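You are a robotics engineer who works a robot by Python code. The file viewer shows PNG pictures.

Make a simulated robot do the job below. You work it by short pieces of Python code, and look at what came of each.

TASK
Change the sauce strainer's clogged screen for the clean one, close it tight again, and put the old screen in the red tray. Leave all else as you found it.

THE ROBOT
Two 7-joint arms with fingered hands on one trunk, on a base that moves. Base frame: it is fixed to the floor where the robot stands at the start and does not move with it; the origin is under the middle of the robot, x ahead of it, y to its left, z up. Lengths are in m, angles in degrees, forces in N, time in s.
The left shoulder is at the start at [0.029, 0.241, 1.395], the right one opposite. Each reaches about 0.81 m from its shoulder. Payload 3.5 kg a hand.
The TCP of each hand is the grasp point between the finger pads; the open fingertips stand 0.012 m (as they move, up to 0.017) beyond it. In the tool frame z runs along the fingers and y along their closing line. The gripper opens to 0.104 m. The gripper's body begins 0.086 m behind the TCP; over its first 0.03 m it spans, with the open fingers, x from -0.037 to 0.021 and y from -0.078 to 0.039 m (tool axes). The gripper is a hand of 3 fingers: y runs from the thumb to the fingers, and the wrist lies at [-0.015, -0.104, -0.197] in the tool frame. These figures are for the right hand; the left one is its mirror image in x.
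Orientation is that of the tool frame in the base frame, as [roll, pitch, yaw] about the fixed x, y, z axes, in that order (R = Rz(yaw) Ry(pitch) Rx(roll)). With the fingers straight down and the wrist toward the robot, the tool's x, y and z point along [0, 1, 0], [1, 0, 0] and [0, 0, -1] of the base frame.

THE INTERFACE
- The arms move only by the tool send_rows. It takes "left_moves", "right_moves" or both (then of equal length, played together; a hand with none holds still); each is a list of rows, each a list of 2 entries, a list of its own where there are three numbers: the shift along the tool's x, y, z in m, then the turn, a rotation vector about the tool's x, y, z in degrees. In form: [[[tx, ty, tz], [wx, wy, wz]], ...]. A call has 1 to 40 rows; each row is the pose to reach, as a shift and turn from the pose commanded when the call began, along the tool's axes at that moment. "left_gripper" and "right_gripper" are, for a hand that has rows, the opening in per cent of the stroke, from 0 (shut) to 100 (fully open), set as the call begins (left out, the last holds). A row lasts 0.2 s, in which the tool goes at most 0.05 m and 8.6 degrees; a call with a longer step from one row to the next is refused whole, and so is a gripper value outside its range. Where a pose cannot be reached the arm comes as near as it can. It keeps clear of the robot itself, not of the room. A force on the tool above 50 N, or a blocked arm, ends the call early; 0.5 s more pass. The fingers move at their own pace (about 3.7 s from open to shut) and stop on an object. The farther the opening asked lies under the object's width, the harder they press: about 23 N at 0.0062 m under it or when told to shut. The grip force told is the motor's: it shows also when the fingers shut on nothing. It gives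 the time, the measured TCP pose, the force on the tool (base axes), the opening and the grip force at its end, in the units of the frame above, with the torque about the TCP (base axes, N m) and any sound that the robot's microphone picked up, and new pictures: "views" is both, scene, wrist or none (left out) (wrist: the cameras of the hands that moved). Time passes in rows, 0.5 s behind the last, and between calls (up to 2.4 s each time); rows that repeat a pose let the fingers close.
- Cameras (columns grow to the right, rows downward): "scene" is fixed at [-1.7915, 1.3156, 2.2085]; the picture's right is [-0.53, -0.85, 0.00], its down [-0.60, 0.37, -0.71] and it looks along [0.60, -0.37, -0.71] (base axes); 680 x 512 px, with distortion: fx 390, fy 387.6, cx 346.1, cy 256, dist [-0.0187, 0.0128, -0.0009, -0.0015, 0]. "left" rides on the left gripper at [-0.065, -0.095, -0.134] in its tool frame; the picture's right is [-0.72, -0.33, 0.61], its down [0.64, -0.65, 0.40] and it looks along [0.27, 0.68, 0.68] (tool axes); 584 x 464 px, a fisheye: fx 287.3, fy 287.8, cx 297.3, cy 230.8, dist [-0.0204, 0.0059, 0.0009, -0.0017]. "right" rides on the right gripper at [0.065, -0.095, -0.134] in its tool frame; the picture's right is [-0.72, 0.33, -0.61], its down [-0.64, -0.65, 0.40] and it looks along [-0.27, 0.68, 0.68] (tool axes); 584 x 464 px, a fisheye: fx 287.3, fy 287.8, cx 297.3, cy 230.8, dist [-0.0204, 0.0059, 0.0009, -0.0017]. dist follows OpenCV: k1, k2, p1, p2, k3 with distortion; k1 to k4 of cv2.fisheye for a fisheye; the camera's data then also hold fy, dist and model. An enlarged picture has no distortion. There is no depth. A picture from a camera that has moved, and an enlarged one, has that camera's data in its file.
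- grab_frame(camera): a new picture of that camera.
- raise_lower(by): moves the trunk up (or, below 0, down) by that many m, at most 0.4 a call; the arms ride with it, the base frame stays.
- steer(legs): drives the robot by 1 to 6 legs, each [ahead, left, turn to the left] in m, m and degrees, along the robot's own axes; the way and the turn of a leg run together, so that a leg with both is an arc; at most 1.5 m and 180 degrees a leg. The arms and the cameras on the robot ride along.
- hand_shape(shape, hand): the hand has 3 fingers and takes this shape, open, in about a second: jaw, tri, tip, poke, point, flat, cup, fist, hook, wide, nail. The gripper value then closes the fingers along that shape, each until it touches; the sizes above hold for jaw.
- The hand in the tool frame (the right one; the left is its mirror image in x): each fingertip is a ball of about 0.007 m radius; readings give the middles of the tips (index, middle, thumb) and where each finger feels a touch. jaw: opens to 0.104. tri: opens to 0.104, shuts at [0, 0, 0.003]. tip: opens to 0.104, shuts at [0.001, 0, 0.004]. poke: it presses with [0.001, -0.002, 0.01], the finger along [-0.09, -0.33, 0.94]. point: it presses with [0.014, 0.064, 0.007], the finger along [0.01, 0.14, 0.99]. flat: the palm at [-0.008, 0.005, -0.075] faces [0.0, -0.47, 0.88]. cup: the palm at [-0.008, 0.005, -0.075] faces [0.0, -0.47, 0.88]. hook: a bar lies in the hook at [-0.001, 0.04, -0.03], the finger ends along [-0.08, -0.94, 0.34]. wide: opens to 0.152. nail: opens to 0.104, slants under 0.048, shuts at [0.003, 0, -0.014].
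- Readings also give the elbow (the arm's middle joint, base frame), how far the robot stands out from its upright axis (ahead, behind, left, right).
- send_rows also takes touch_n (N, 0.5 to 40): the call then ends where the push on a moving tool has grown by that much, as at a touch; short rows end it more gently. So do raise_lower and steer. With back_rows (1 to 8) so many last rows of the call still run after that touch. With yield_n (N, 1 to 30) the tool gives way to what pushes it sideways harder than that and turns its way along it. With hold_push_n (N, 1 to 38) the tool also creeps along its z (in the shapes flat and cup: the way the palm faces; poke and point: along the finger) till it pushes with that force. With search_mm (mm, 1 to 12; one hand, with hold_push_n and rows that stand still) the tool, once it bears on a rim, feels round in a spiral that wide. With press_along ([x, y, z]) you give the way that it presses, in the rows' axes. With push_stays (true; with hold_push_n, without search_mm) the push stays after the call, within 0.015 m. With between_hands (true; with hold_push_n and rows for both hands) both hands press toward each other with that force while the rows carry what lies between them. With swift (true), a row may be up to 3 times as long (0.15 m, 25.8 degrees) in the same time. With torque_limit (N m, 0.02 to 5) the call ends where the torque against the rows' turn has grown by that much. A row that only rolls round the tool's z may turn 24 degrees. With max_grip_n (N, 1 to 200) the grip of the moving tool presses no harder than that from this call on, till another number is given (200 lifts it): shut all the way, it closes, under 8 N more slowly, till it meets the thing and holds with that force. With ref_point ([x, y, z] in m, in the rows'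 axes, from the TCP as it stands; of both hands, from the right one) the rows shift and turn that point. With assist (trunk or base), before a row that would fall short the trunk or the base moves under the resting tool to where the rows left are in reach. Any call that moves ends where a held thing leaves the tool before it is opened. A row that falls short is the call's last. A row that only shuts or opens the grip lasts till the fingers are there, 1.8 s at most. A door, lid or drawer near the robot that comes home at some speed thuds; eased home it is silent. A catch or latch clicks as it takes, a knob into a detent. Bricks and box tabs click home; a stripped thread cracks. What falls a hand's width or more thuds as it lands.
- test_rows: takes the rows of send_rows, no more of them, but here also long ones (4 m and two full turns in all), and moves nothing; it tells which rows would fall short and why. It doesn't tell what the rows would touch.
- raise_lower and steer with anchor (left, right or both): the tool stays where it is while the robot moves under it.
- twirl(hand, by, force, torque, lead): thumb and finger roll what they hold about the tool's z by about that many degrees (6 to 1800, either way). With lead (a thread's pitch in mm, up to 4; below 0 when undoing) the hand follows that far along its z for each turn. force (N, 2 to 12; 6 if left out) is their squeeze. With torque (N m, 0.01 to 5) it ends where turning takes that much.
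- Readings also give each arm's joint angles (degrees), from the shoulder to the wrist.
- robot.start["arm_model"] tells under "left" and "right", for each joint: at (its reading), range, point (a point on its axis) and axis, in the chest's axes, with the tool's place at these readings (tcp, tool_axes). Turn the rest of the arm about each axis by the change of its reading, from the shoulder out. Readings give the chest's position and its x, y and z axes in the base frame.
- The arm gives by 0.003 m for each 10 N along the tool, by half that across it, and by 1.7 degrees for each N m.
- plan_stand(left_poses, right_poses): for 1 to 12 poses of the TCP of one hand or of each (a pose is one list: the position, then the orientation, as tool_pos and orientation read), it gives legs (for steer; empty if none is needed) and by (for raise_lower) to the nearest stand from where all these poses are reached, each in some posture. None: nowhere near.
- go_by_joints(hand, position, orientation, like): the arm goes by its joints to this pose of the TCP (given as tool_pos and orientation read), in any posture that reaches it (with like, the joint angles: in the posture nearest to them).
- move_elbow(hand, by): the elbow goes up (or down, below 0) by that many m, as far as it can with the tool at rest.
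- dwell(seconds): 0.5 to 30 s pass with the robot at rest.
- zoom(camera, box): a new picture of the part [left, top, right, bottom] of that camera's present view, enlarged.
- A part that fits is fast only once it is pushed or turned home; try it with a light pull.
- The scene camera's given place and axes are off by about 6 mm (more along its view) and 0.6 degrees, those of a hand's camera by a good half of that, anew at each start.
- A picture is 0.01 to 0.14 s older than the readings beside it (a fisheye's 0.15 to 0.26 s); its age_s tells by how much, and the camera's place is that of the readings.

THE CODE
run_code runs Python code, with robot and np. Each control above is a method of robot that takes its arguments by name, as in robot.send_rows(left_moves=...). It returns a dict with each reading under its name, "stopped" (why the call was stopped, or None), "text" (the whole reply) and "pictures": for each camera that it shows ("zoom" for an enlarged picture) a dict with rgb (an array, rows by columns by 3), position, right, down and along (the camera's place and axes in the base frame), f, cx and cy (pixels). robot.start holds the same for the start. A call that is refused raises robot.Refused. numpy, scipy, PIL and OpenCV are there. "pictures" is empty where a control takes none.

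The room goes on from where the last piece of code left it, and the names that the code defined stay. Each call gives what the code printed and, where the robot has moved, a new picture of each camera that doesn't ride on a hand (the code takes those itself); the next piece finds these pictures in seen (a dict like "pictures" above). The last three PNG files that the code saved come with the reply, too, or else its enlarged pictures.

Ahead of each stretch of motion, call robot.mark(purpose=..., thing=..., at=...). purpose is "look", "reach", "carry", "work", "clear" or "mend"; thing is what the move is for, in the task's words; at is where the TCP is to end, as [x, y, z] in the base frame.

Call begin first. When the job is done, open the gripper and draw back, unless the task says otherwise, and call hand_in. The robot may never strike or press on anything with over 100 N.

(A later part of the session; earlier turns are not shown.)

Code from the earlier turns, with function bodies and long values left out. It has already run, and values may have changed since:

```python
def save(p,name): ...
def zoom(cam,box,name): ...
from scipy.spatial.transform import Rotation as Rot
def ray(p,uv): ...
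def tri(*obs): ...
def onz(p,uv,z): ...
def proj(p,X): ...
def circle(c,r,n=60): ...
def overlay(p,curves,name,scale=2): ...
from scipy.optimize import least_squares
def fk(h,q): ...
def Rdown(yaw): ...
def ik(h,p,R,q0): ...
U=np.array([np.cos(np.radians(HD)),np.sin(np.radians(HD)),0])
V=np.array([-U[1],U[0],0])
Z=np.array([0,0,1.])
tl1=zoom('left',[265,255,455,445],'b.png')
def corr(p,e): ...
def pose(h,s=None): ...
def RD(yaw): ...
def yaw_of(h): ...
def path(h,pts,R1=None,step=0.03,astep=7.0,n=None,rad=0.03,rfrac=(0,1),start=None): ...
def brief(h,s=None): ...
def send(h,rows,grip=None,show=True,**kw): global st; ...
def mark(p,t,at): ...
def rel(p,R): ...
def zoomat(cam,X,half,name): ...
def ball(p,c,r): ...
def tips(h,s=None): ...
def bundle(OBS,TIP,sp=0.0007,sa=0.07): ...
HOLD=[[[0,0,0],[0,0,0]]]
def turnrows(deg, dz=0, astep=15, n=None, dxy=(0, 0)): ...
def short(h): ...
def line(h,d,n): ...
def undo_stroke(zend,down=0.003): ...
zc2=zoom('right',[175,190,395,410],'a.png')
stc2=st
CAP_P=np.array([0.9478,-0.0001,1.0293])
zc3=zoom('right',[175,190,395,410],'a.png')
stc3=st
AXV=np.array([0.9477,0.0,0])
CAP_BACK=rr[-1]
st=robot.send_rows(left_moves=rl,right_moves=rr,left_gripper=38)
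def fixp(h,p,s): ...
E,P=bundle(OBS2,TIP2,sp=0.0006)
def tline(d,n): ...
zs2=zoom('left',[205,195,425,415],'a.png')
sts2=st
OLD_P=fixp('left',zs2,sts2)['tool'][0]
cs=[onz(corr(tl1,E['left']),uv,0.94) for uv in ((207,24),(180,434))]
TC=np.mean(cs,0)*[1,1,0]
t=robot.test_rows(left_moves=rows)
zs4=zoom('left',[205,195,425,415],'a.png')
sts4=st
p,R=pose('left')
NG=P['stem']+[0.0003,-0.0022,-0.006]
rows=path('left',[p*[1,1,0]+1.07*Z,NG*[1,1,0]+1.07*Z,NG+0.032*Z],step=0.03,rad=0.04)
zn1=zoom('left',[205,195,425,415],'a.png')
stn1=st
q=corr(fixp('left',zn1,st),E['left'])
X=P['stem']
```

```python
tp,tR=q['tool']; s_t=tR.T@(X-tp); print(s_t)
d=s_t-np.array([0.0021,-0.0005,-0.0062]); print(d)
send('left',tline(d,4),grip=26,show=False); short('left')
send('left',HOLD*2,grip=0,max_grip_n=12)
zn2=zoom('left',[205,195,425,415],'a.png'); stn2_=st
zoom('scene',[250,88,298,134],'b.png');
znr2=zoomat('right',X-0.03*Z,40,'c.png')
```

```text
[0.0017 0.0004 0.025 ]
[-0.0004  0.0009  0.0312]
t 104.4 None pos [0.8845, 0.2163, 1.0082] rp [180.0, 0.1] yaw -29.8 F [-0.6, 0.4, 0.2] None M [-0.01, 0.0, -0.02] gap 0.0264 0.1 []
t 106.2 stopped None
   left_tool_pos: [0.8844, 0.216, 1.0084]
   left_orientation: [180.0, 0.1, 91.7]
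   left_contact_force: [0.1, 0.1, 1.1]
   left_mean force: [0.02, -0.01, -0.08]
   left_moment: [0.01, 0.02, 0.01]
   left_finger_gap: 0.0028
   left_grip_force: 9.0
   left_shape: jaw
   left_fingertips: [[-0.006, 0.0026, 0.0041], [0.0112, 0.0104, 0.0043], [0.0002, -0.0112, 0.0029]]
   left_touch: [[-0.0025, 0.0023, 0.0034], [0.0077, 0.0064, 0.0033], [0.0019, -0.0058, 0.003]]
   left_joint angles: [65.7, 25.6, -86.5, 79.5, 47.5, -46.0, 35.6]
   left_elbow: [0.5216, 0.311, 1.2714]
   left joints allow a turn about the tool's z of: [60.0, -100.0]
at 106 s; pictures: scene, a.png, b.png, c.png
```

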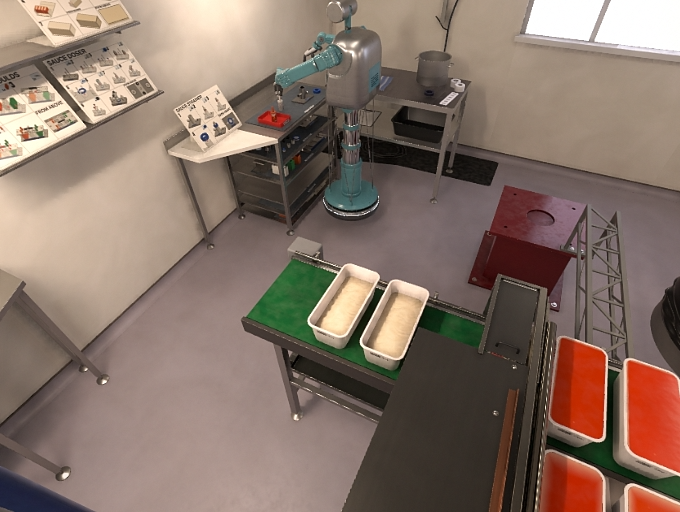

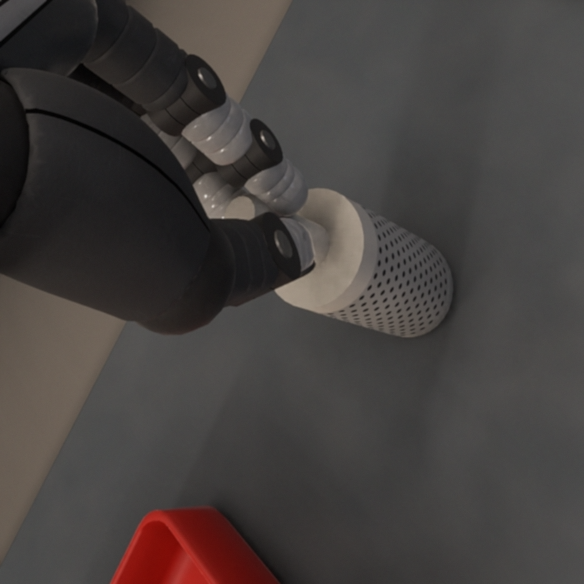

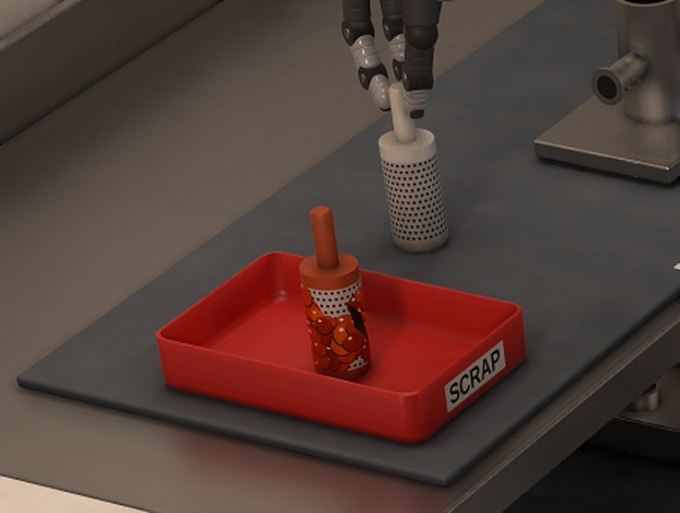

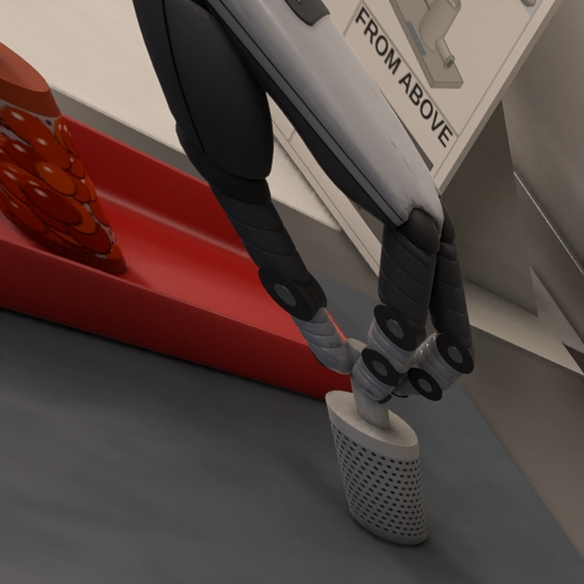

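```python
mark('carry',"clean screen",OLD_P)
send('left',tline([0,0,-0.04],4))
zn3=zoom('left',[205,195,425,415],'a.png'); stn3=st
zn3s=zoom('scene',[266,86,296,114],'b.png');
znr3=zoomat('right',X-0.01*Z,30,'c.png')
```

```text
t 107.3 stopped None
   left_tool_pos: [0.8839, 0.2144, 1.0492]
   left_orientation: [179.9, 0.1, 91.7]
   left_contact_force: [-0.5, 0.0, -0.4]
   left_moment: [0.01, 0.05, 0.01]
   left_finger_gap: 0.002
   left_grip_force: 12.0
   left_shape: jaw
   left_fingertips: [[-0.0056, 0.0039, 0.0042], [0.012, 0.0099, 0.0039], [0.0002, -0.0112, 0.0029]]
   left_touch: [[-0.0018, 0.0019, 0.0034], [0.0093, 0.0065, 0.0044], [0.0016, -0.0063, 0.0027]]
   left_joint angles: [69.0, 27.5, -84.6, 84.4, 50.0, -50.9, 35.7]
   left_elbow: [0.5195, 0.3218, 1.2899]
   left joints allow a turn about the tool's z of: [70.0, -110.0]
at 107 s; pictures: scene, a.png, b.png, c.png
```

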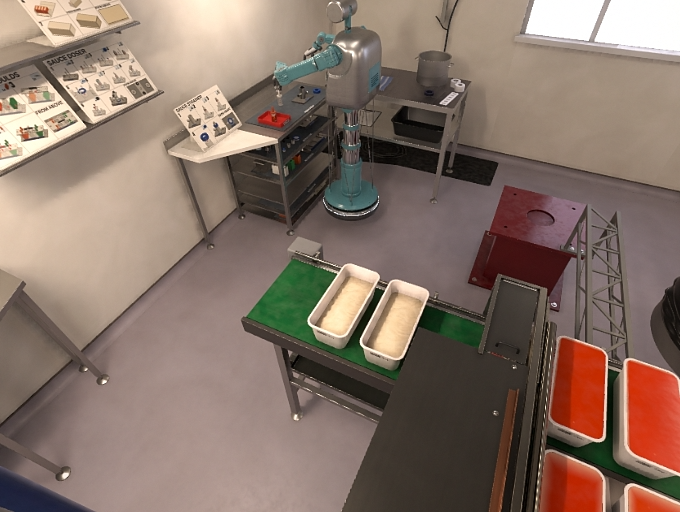

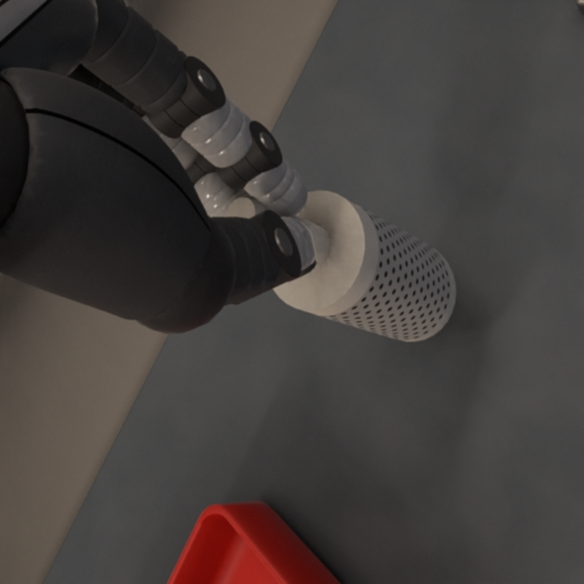

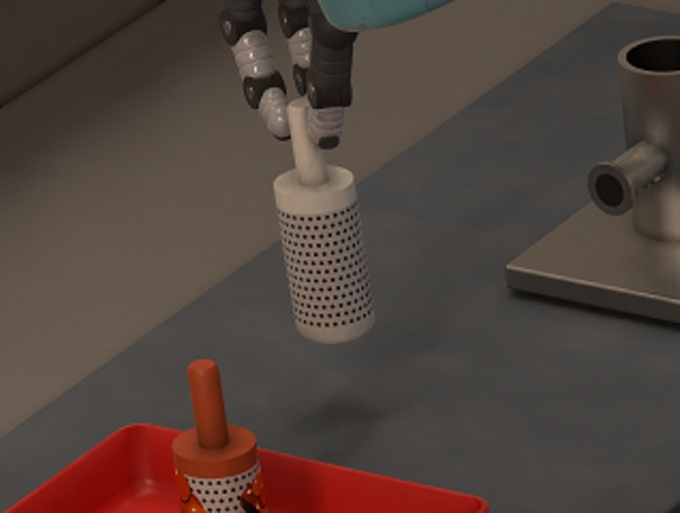

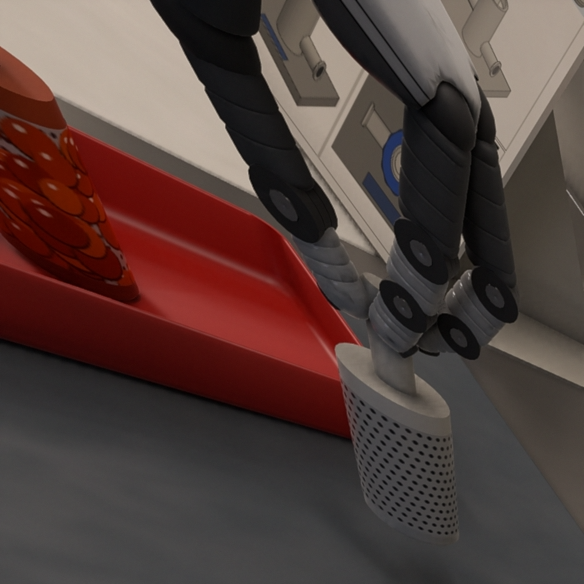

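```python
from scipy.ndimage import map_coordinates, gaussian_filter
def circ(c,ax,r,t):
    ax=ax/np.linalg.norm(ax); a=np.cross([0,1,0],ax); a/=np.linalg.norm(a); b_=np.cross(ax,a)
    return c+r*(np.outer(np.cos(t),a)+np.outer(np.sin(t),b_))
def edges(p,fun,t,w):
    im=gaussian_filter(p['rgb'].astype(float),(0.8,0.8,0))
    uv=proj(p,fun(t)); tg=proj(p,fun(t+0.01))-uv; nrm=np.stack([tg[:,1],-tg[:,0]],1); nrm/=np.linalg.norm(nrm,axis=1)[:,None]
    s=np.arange(-w,w+0.01,0.25); S=uv[:,None]+nrm[:,None]*s[None,:,None]
    val=np.stack([map_coordinates(im[...,k],[S[...,1],S[...,0]],order=1) for k in range(3)],-1)
    g=gaussian_filter(np.linalg.norm(np.gradient(val,axis=1),axis=2),(0,2)); j=g.argmax(1)
    return S[np.arange(len(t)),j],nrm,g.max(1)
def fit(model,x0,prior,ws=(6,4,2.5)):
    x=np.array(x0,float)
    for w in ws:
        M=model(x); ed=[edges(p,f,t,w) for p,f,t in M]
        def res(y):
            r=[((proj(p,f(t))-e)*n).sum(1)*(g>0.5) for (p,f,t),(e,n,g) in zip(model(y),ed)]
            return np.r_[np.concatenate(r),(y-x0)/prior]
        s=least_squares(res,x,loss='cauchy',f_scale=0.7,x_scale=prior); x=s.x
    return x,np.median(np.abs(s.fun))
def azim(p,c): d=p['position']-c; return np.arctan2(d[1],d[0])
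def scr_model(ps,L=0.069,r=0.0187,rb=0.0182):
    def m(x):
        c=x[:3]; ax=np.array([x[3],x[4],1.]); ax/=np.linalg.norm(ax); out=[]
        for p in ps:
            a=azim(p,c)
            out.append((p,lambda t:circ(c,ax,r,t),a+np.linspace(-2.0,2.0,40)))
            out.append((p,lambda t:circ(c-L*ax,ax,rb,t),a+np.linspace(-1.3,1.3,30)))
        return out
    return m
def show_scr(p,x,name,extra=[],scale=2):
    c=x[:3]; ax=np.array([x[3],x[4],1.]); ax/=np.linalg.norm(ax); t=np.linspace(0,2*np.pi,61)
    overlay(p,[circ(c,ax,0.0187,t),circ(c-0.069*ax,ax,0.0182,t),circ(c+0.036*ax,ax,0.0055,t)]+extra,name,scale)
for nm,p,s,dz in (('stand',zn1,stn1,0.061),('grip',zn2,stn2_,0.030),('old',zs4,sts4,0.030),('lift',zn3,stn3,0.030)):
    q=corr(fixp('left',p,s),E['left']); tp,tR=q['tool']
    x0=np.r_[tp+tR@[0.003,-0.001,dz],0,0]
    x,e=fit(scr_model([q]),x0,np.array([.005,.005,.0003,.1,.1]),ws=(8,5,3,2))
    print(nm,tR.T@(x[:3]-tp),np.degrees(x[3:]),e)
    if nm in('stand','lift'): show_scr(q,x,nm+'.png')
```

```text
stand [0.0013 0.0005 0.061 ] [-0.6928 -0.196 ] 0.2554078273484017
grip [ 0.0035 -0.0006  0.03  ] [0.385  0.7996] 0.20118970789549934
old [ 0.0015 -0.0002  0.0284] [-0.1334 -0.6681] 0.2912877490835575
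lift [ 0.0033 -0.001   0.0301] [1.1465 0.9327] 0.2504053947512416
at 107 s; pictures: stand.png, lift.png
```

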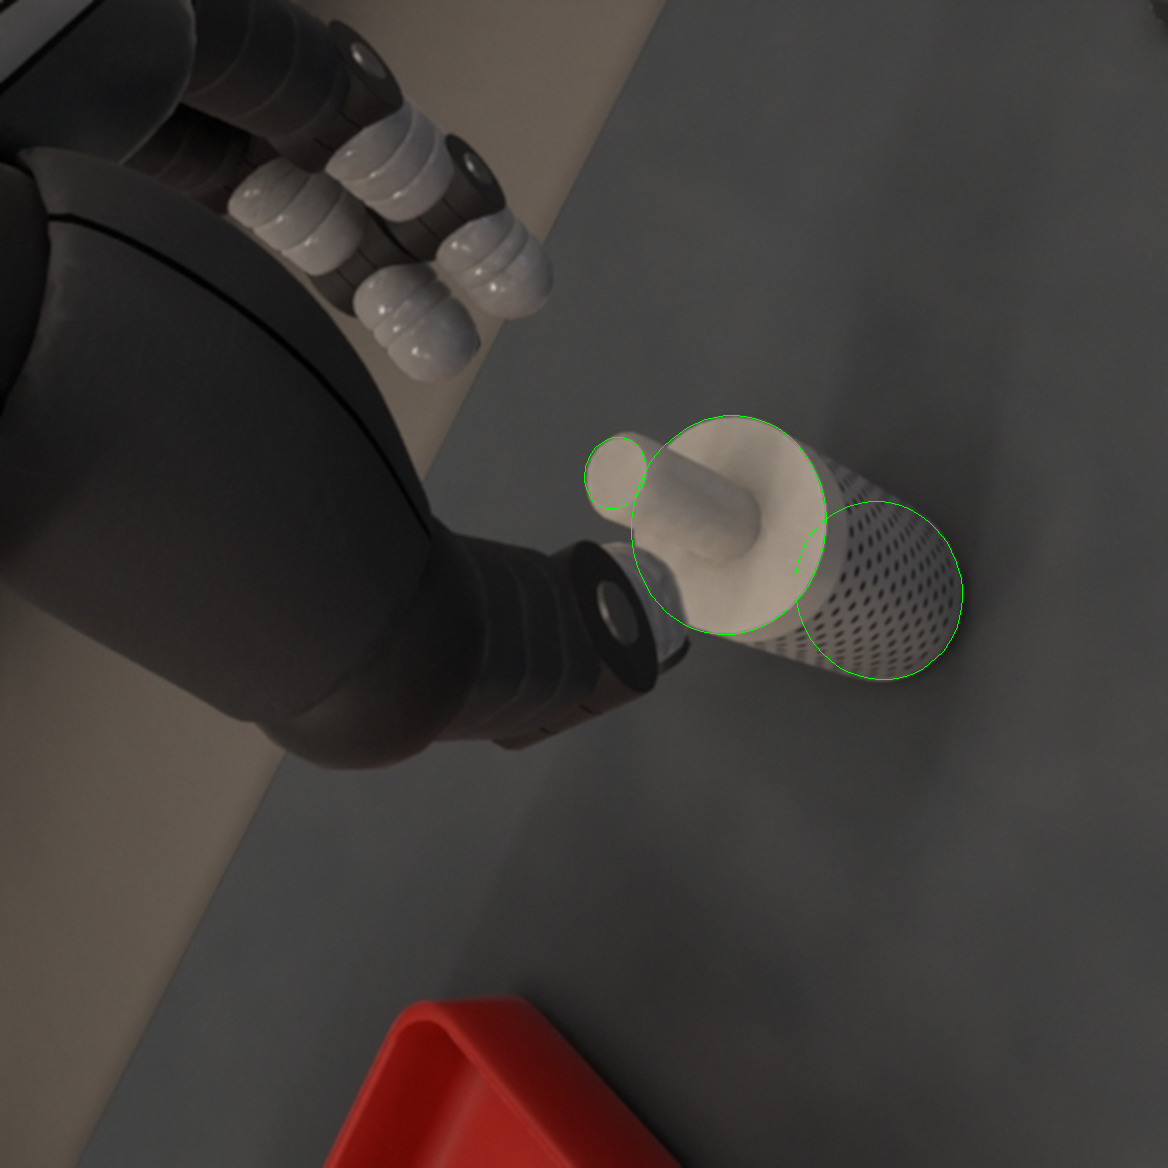

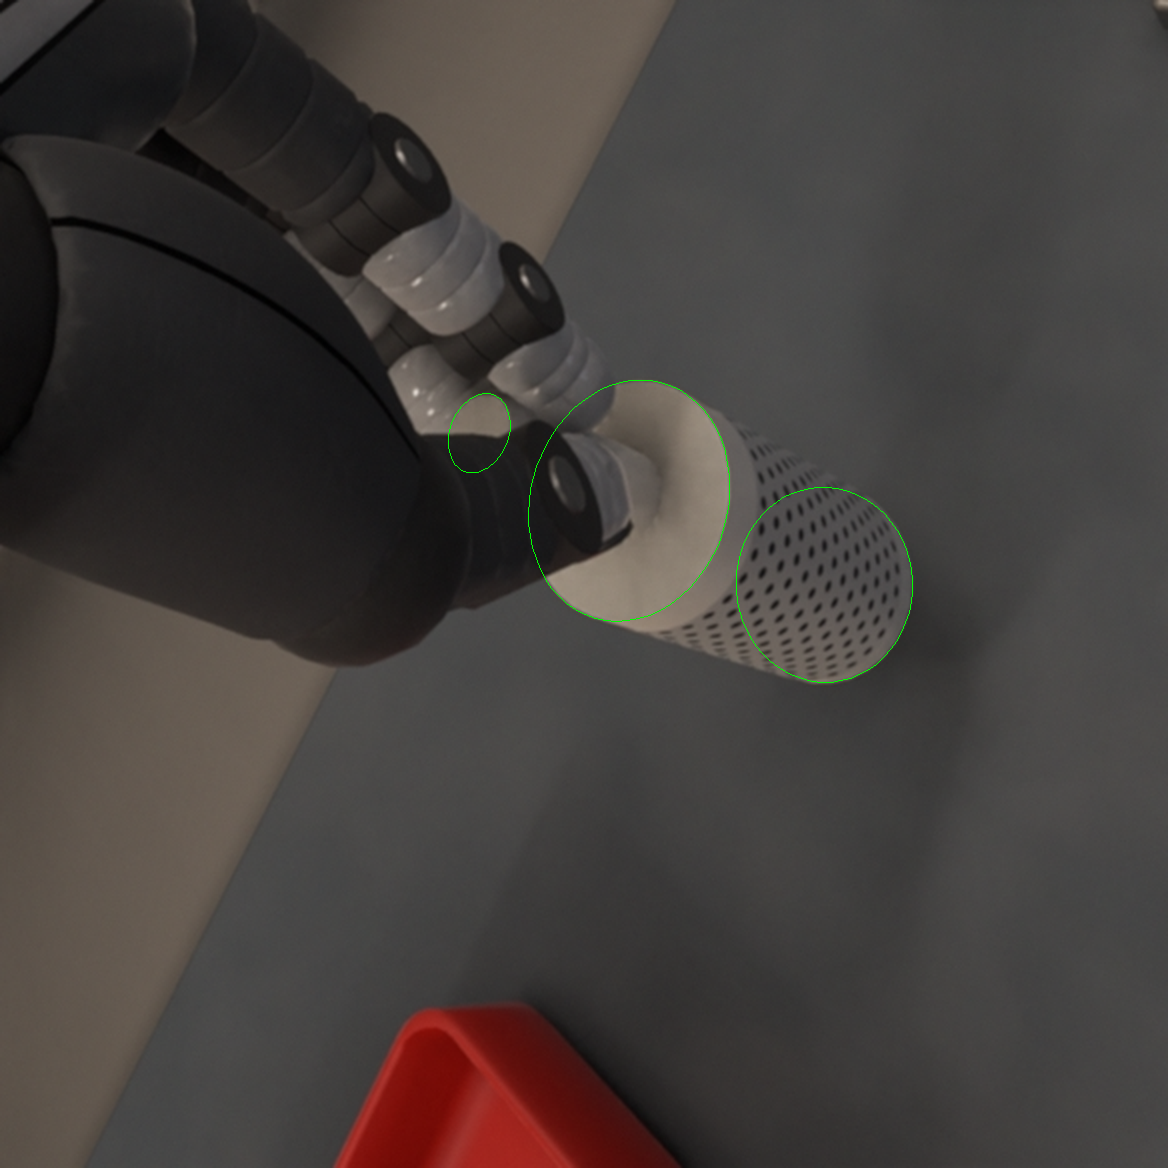

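```python
tp,tR=q['tool']; c_t=tR.T@(x[:3]-tp)
axw=np.array([x[3]-np.radians(-0.69),x[4]-np.radians(-0.2),1.]); axw/=np.linalg.norm(axw)
Rn=Rot.from_rotvec(np.cross(axw,Z)).as_matrix()@tR
MO=np.array([0.9485,0.0002,0])
T1=MO+1.082*Z-Rn@c_t; print(T1)
mark('carry',"clean screen",T1-0.086*Z)
rows=path('left',[tp*[1,1,0]+1.145*Z,T1*[1,1,0]+1.145*Z,T1],Rn,step=0.022,rad=0.05,start=(tp,tR))
t=robot.test_rows(left_moves=rows); print(len(rows),t['text'])
assert 'every row' in t['text']
send('left',rows,show=False); short('left')
zi1=zoom('left',[205,195,425,415],'a.png'); sti1=st
zi1r=zoomat('right',AXV+1.04*Z,50,'b.png')
zi1s=zoom('scene',[290,72,314,100],'c.png');
```

```text
[ 0.9486 -0.0036  1.112 ]
19 every row is in reach
left fingertips at the last pose, as now bent (base frame): [[0.952, -0.009, 1.107], [0.958, 0.009, 1.107], [0.937, -0.003, 1.107]]
t 111.6 None pos [0.949, -0.0028, 1.1108] rp [178.2, -0.9] yaw -29.7 F [0.2, -0.4, -0.6] None M [0.01, -0.02, -0.04] gap 0.0032 12.3 []
at 112 s; pictures: scene, a.png, b.png, c.png
```

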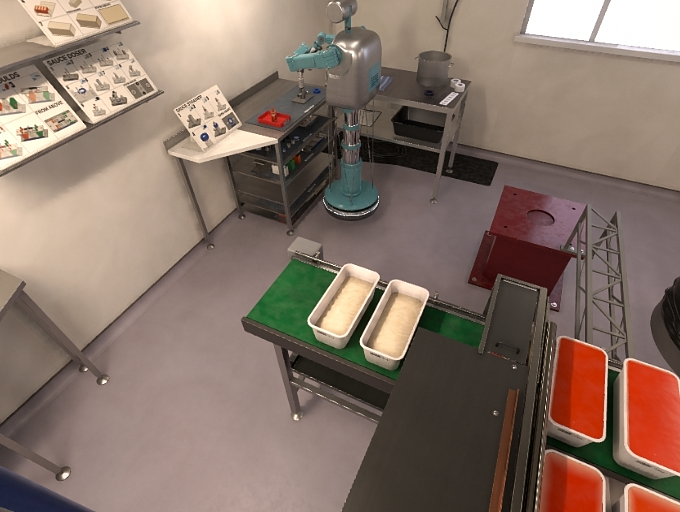

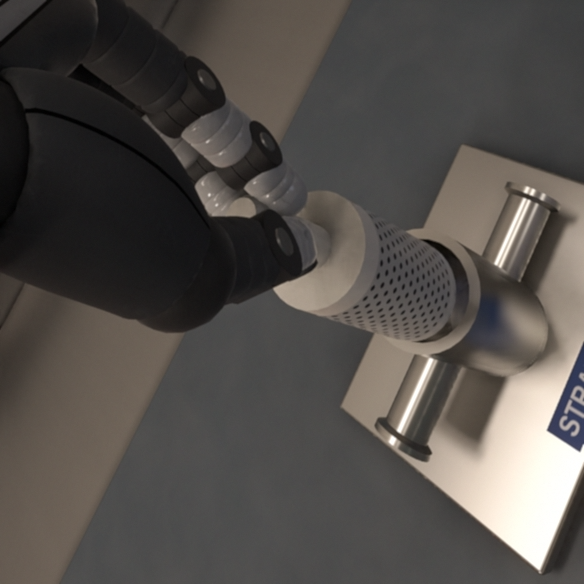

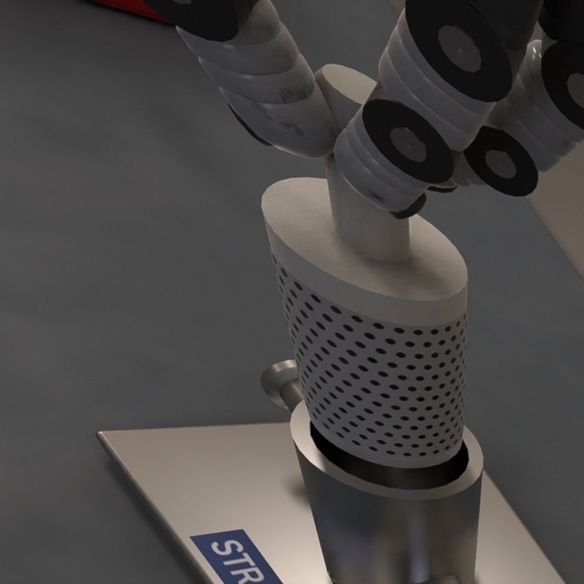

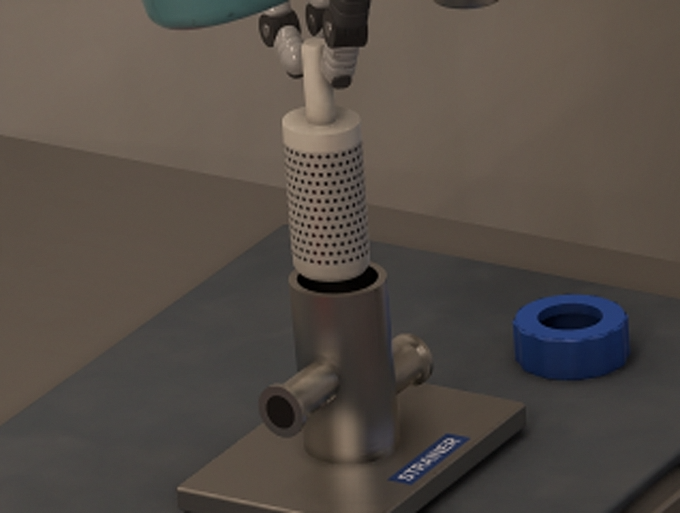

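```python
def sil(p,c,ax,r,side):
    ax=ax/np.linalg.norm(ax); d=p['position']-c; d=d-ax*(d@ax); D=np.linalg.norm(d); d/=D; s=np.cross(ax,d)
    return c+r*(d*r/D+side*s*np.sqrt(1-(r/D)**2))
def align(p,uv0):
    # shift camera so the rim lands on MO at z=1.006
    c0=MO+1.006*Z; cc,d=ray(p,uv0); w=c0-cc; q=dict(p); q['position']=p['position']+(w-d*(w@d))
    a=azim(q,c0); e1=np.cross(d,Z); e1/=np.linalg.norm(e1); e2=np.cross(d,e1)
    def m(x):
        c=c0+x[0]*e1+x[1]*e2
        return [(q,lambda t:circ(c,Z,x[2],t),a+np.linspace(-1.6,1.6,40)),(q,lambda t:circ(c,Z,x[3],t),a+np.linspace(-2,2,40))]
    x,e=fit(m,np.array([0,0,0.0195,0.0235]),np.array([.003,.003,.0005,.0005]),ws=(3,2,2))
    print('rim',x,e); q['position']=q['position']-x[0]*e1-x[1]*e2; return q
ql=corr(fixp('left',zi1,sti1),E['left']); qr=corr(fixp('right',zi1r,sti1),E['right'])
print(proj(ql,MO+1.006*Z),proj(qr,MO+1.006*Z))
ql=align(ql,proj(ql,MO+1.006*Z)[0]); qr=align(qr,(390,441)); qs=align(zi1s,(338,277))
def m3(x):
    c=x[:3]; ax=np.array([x[3],x[4],1.]); ax/=np.linalg.norm(ax); out=[]
    for p in (ql,qr,qs):
        out.append((p,lambda t:circ(c,ax,0.0187,t),azim(p,c)+np.linspace(-2.0,2.0,40)))
        for sd in (-1,1): out.append((p,lambda t,p=p,sd=sd:sil(p,c,ax,0.0187,sd)-np.outer(t*0.063,ax),np.linspace(0.03,1,25)))
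    return out
x,e=fit(m3,np.array([0.949,0.0015,1.081,0,0]),np.array([.004,.004,.004,.05,.05]),ws=(6,4,2.5,2)); print(x[:3]-MO,np.degrees(x[3:]),e,'bottom',x[:3]-MO-0.069*np.array([x[3],x[4],1]))
for p,nm in ((ql,'a.png'),(qr,'b.png'),(qs,'c.png')): show_scr(p,x,nm,[circle(MO+1.006*Z,0.0195),circle(MO+1.006*Z,0.0235)])
```

```text
[[419.6758 291.5402]] [[392.8556 438.7708]]
rim [ 0.0009 -0.0006  0.0196  0.0238] 0.12684790246880528
rim [0.001  0.0001 0.0197 0.024 ] 0.1349506019627736
rim [-0.0006 -0.0001  0.0198  0.0238] 0.24387037812203105
[-0.0013  0.0018  1.0806] [-0.3801 -0.1732] 0.7132925907314165 bottom [-0.0008  0.002   1.0116]
at 112 s; pictures: a.png, b.png, c.png
```

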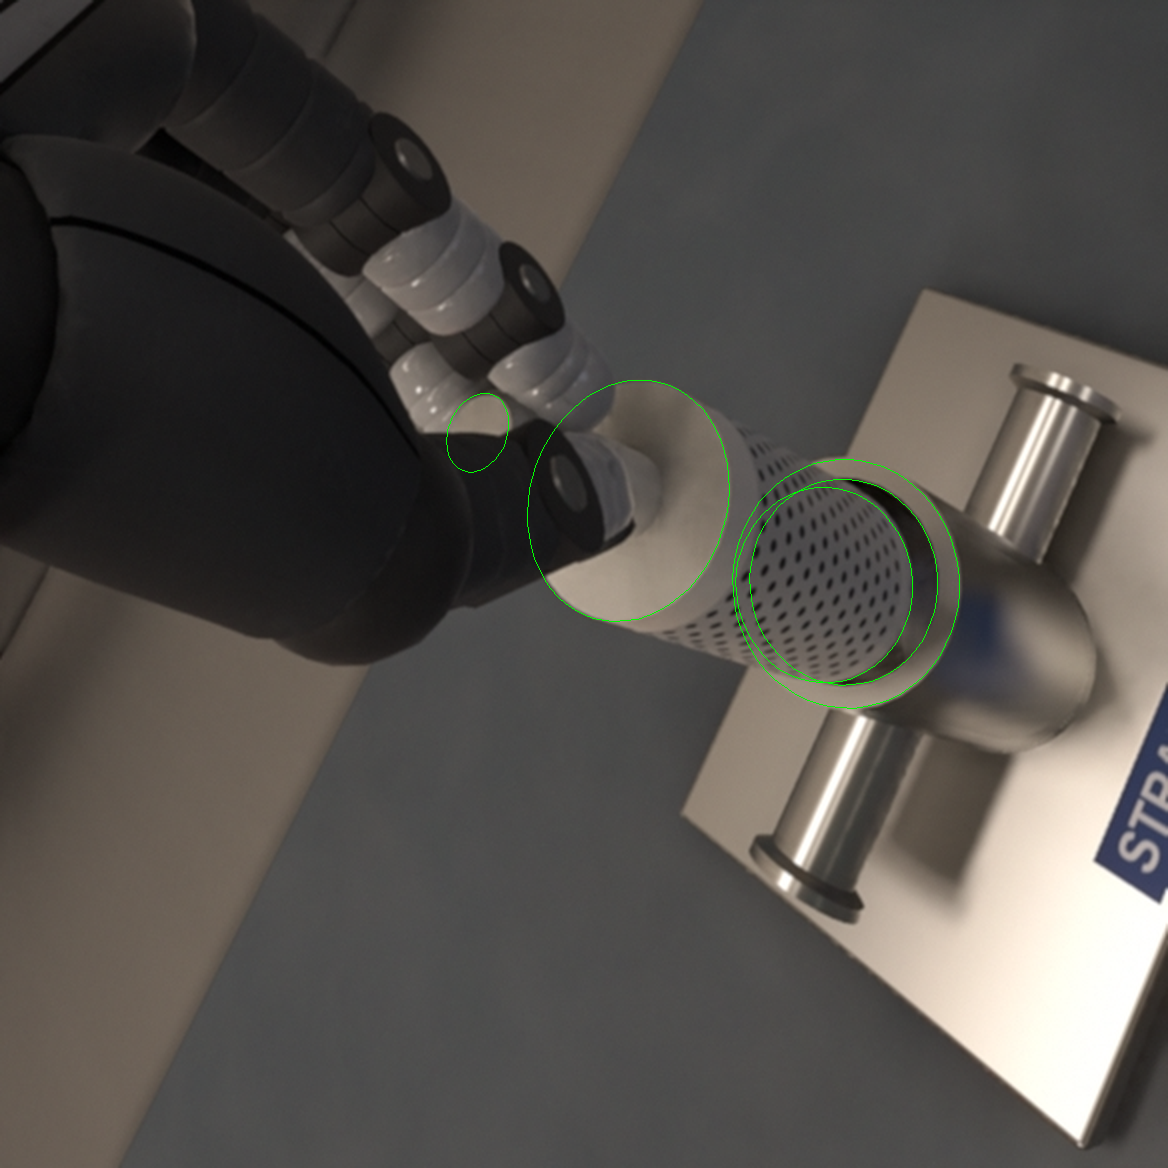

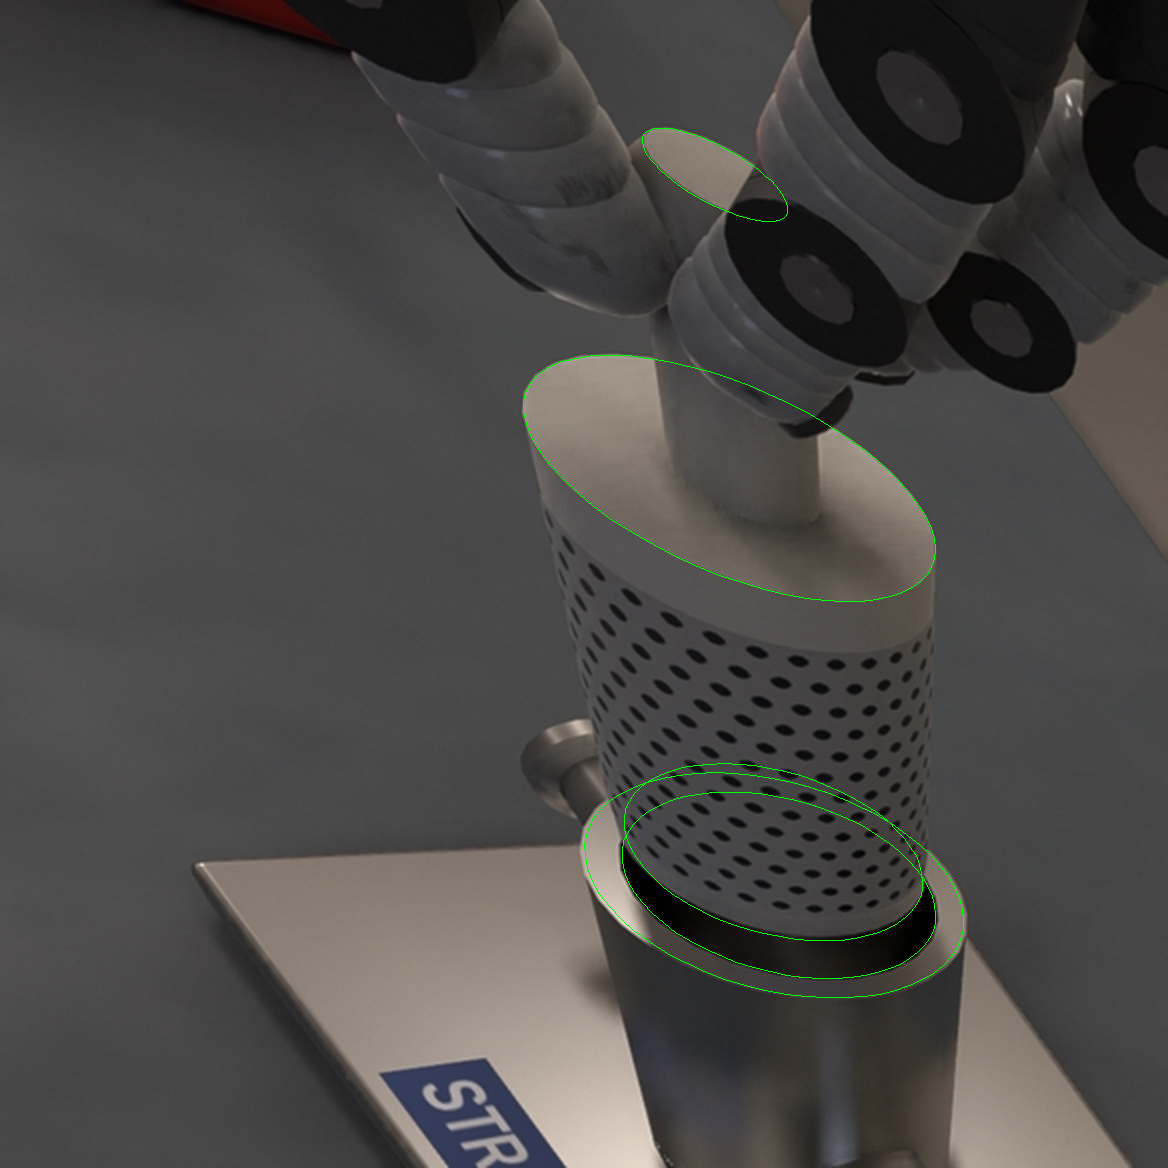

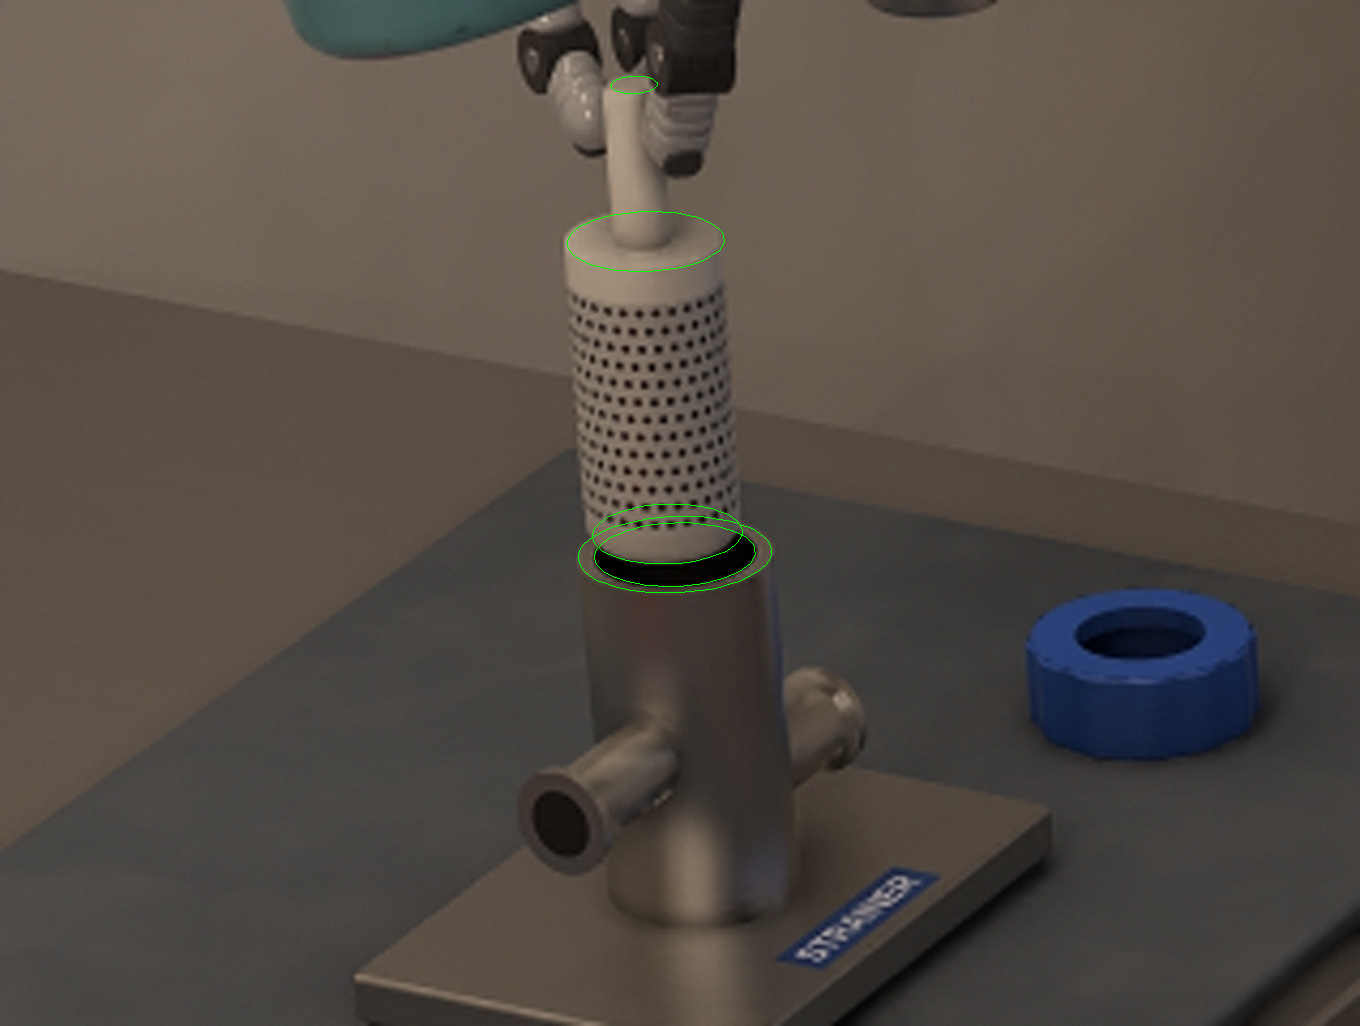

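```python
def wrows(h,ds):
    p,R=pose(h); return [[[float(v) for v in R.T@np.array(d,float)],[0,0,0]] for d in ds]
zz=[0.001,0.003,0.006,0.009]+list(np.arange(0.013,0.081,0.005))+[0.081,0.083,0.085,0.087,0.089,0.091,0.093]
send('left',wrows('left',[[0.0006,-0.0023,-z] for z in zz]),touch_n=4)
zi2=zoom('left',[205,195,425,415],'a.png'); sti2=st
zi2r=zoomat('right',AXV+1.02*Z,55,'b.png')
zi2s=zoom('scene',[286,77,318,109],'c.png');
```

```text
t 116.8 stopped stopped in row 23 (left hand): the force on the tool changed by as much as was asked; the commanded pose now lies on the row's line, as far along as the tool got
   left_tool_pos: [0.9487, -0.0052, 1.0278]
   left_orientation: [178.2, -0.8, 91.8]
   left_contact_force: [0.1, 0.4, 0.2]
   left_moment: [0.01, 0.01, 0.03]
   left_finger_gap: 0.0027
   left_grip_force: 12.1
   left_shape: jaw
   left_fingertips: [[-0.0046, 0.0043, 0.0036], [0.0114, 0.01, 0.004], [0.0008, -0.0116, 0.0024]]
   left_touch: [[-0.0018, 0.0024, 0.004], [0.0089, 0.0056, 0.0033], [0.003, -0.0058, 0.0031]]
   left_joint angles: [67.4, -7.5, -92.2, 65.5, 35.0, -57.0, 57.0]
   left_elbow: [0.6195, 0.1753, 1.2751]
   left joints allow a turn about the tool's z of: [60.0, -40.0]
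   stopped in row 23 (left hand): the force on the tool changed by as much as was asked; the commanded pose now lies on the row's line, as far along as the tool got
at 117 s; pictures: scene, a.png, b.png, c.png
```

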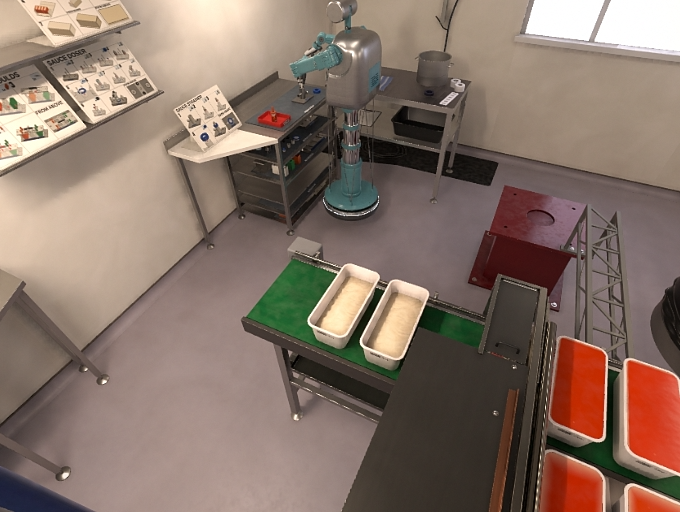

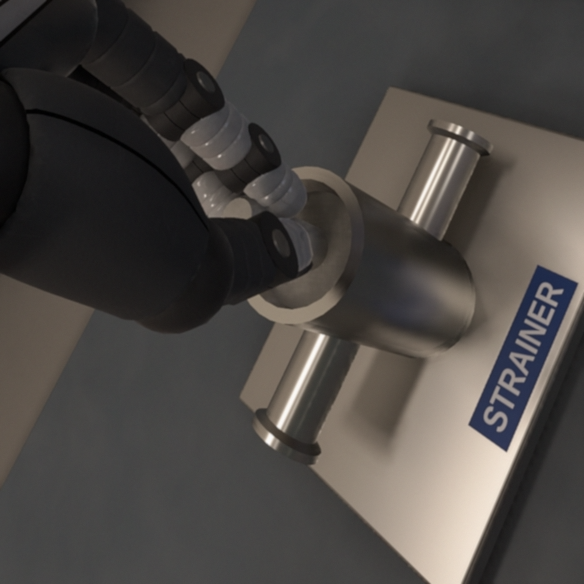

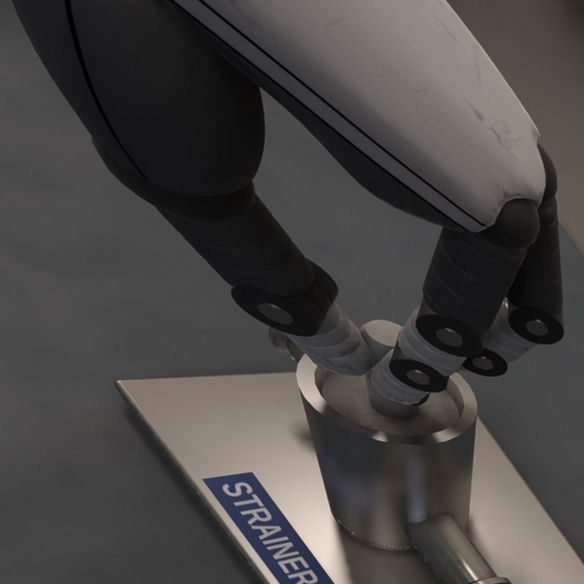

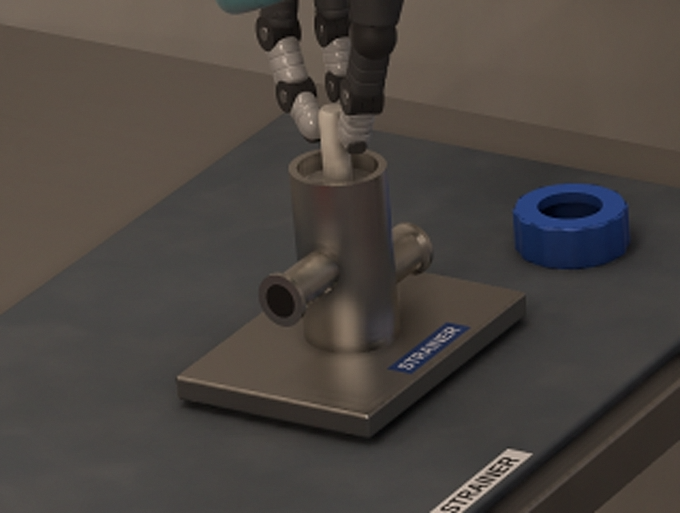

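```python
p,R=pose('left'); LREST=0.79*U-0.225*V+1.11*Z
rl=path('left',[p*[1,1,0]+1.10*Z,LREST],RD(-30),n=13,rad=0.05)
tb=np.array(CAP_BACK[0]); rb=np.array(CAP_BACK[1]); ti=-Rot.from_rotvec(rb,degrees=True).inv().apply(tb)
pr,Rr=pose('right'); pe=pr+Rr@ti; Re=Rr@Rot.from_rotvec(-rb,degrees=True).as_matrix(); print(pe)
rr=path('right',[pe+0.006*Z,pe-0.008*Z],Re,n=12,rad=0.02,rfrac=(0,0.9))
rr=HOLD*5+rr; rl=rl+[rl[-1]]*(len(rr)-len(rl))
t=robot.test_rows(left_moves=rl,right_moves=rr); print(t['text']); assert 'every row' in t['text']
mark('clear',"clean screen",LREST)
send('left',HOLD,grip=38,show=False); short('left')
zi3r=zoomat('right',AXV+1.02*Z,55,'d.png')
mark('carry',"strainer's cap",CAP_P)
st=robot.send_rows(left_moves=rl,right_moves=rr); short('left'); short('right')
zk1=zoom('right',[175,190,395,410],'a.png'); stk1=st
zk1l=zoomat('left',AXV+1.04*Z,45,'b.png')
zk1s=zoom('scene',[290,72,314,100],'c.png');
```

```text
[0.9495 0.0013 1.0843]
every row is in reach
left fingertips at the last pose, as now bent (base frame): [[0.796, 0.216, 1.106], [0.801, 0.232, 1.106], [0.78, 0.222, 1.107]]
right fingertips at the last pose, as now bent (base frame): [[0.961, 0.015, 1.073], [0.97, -0.001, 1.073], [0.933, -0.01, 1.074]]
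t 118.2 None pos [0.9478, -0.0056, 1.0266] rp [178.2, -0.9] yaw -29.7 F [-0.3, 0.1, -0.5] [0.0, -0.15, 0.54] M [0.0, 0.02, -0.02] gap 0.04 0.0 []
t 122.1 None pos [0.7913, 0.2211, 1.1113] rp [179.9, 0.0] yaw -30.3 F [1.0, 0.1, 0.2] None M [-0.01, -0.01, 0.01] gap 0.0399 0.1 []
t 122.1 None pos [0.9496, 0.0001, 1.0757] rp [179.7, -0.3] yaw -0.2 F [-0.7, 0.4, -1.5] None M [-0.02, -0.01, 0.0] gap 0.0213 15.1 []
at 122 s; pictures: scene, a.png, b.png, c.png
```

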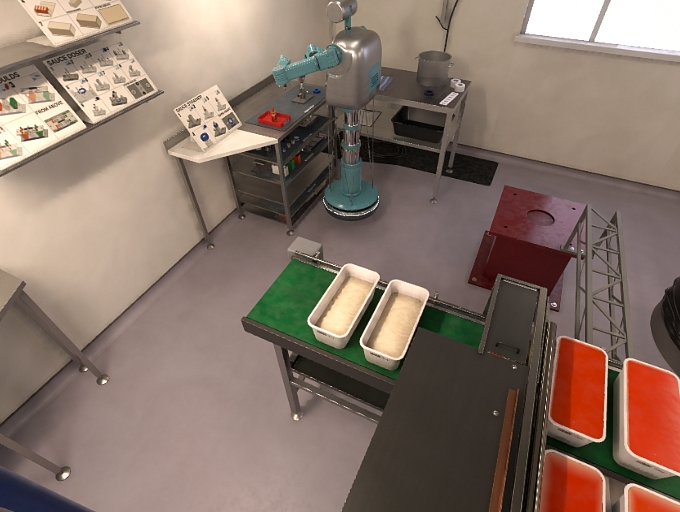

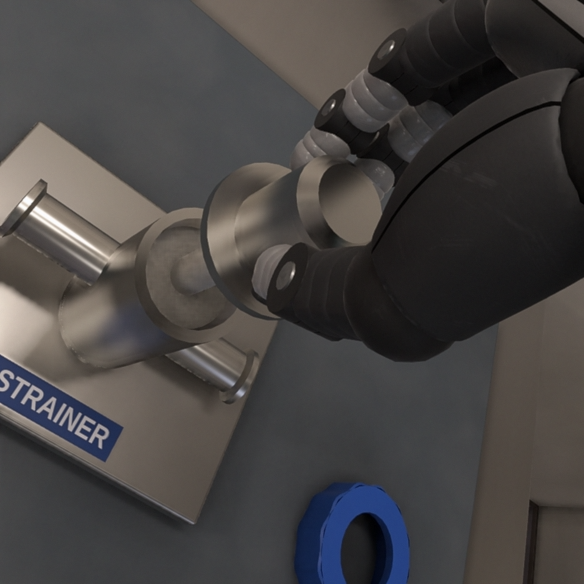

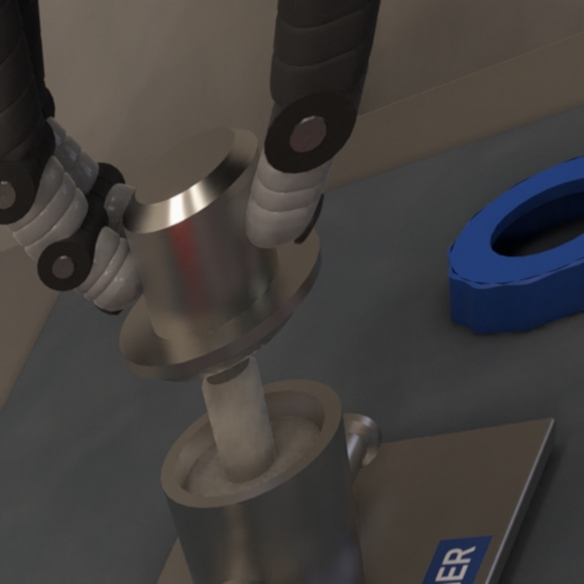

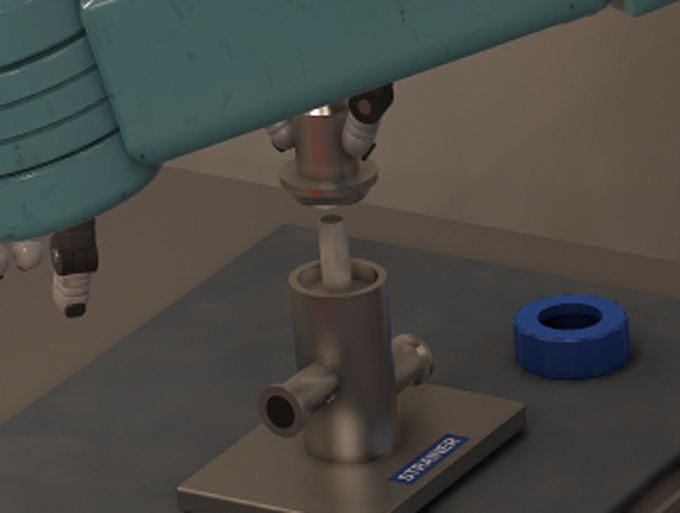

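```python
ql=corr(fixp('left',zk1l,stk1),E['left']); print(proj(ql,MO+1.006*Z)); ql=align(ql,(252,444)); qs=align(zk1s,(338,277))
qr=corr(fixp('right',zk1,stk1),E['right']); print(qr['tool'][0], fixp('right',zc2,stc2)['tool'][0], fixp('right',zc3,stc3)['tool'][0])
for p,nm in ((ql,'a.png'),(qs,'b.png')):
    a=azim(p,MO); e1=np.array([-np.sin(a),np.cos(a),0])
    def m(x):
        c=MO+x[0]*e1+x[1]*Z
        return [(p,lambda t:circ(c,Z,0.0238,t),a+np.linspace(-2,2,50))]+[(p,lambda t,sd=sd:sil(p,c,Z,0.0148,sd)+np.outer(t*0.03,Z),np.linspace(0.1,0.9,10)) for sd in (-1,1)]
    best=min((fit(m,np.array([0,z0]),np.array([.004,.004]),ws=(5,3,2)) for z0 in (1.054,1.056,1.058,1.06,1.062)),key=lambda r:r[1]); x,e=best
    print(e1,x,e)
    c=MO+x[0]*e1+x[1]*Z
    overlay(p,[circle(c,0.0238),circle(c-0.004*Z,0.0238),circle(c+0.031*Z,0.0148),circle(MO+1.006*Z,0.0238),circle(MO+1.0325*Z,0.0055)],nm)
```

```text
[[249.0639 449.839 ]]
rim [-0.0015 -0.0009  0.0198  0.0239] 0.19945096678900026
rim [-0.0006 -0.      0.0198  0.0239] 0.2418302112799532
[0.9491 0.0005 1.0759] [0.9488 0.0001 1.0289] [0.9472 0.0008 1.0844]
[-0.5303 -0.8478  0.    ] [0.0001 1.0634] 0.05476409539614961
[-0.4313 -0.9022  0.    ] [-0.0009  1.0604] 0.26655817115201796
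at 122 s; pictures: a.png, b.png
```

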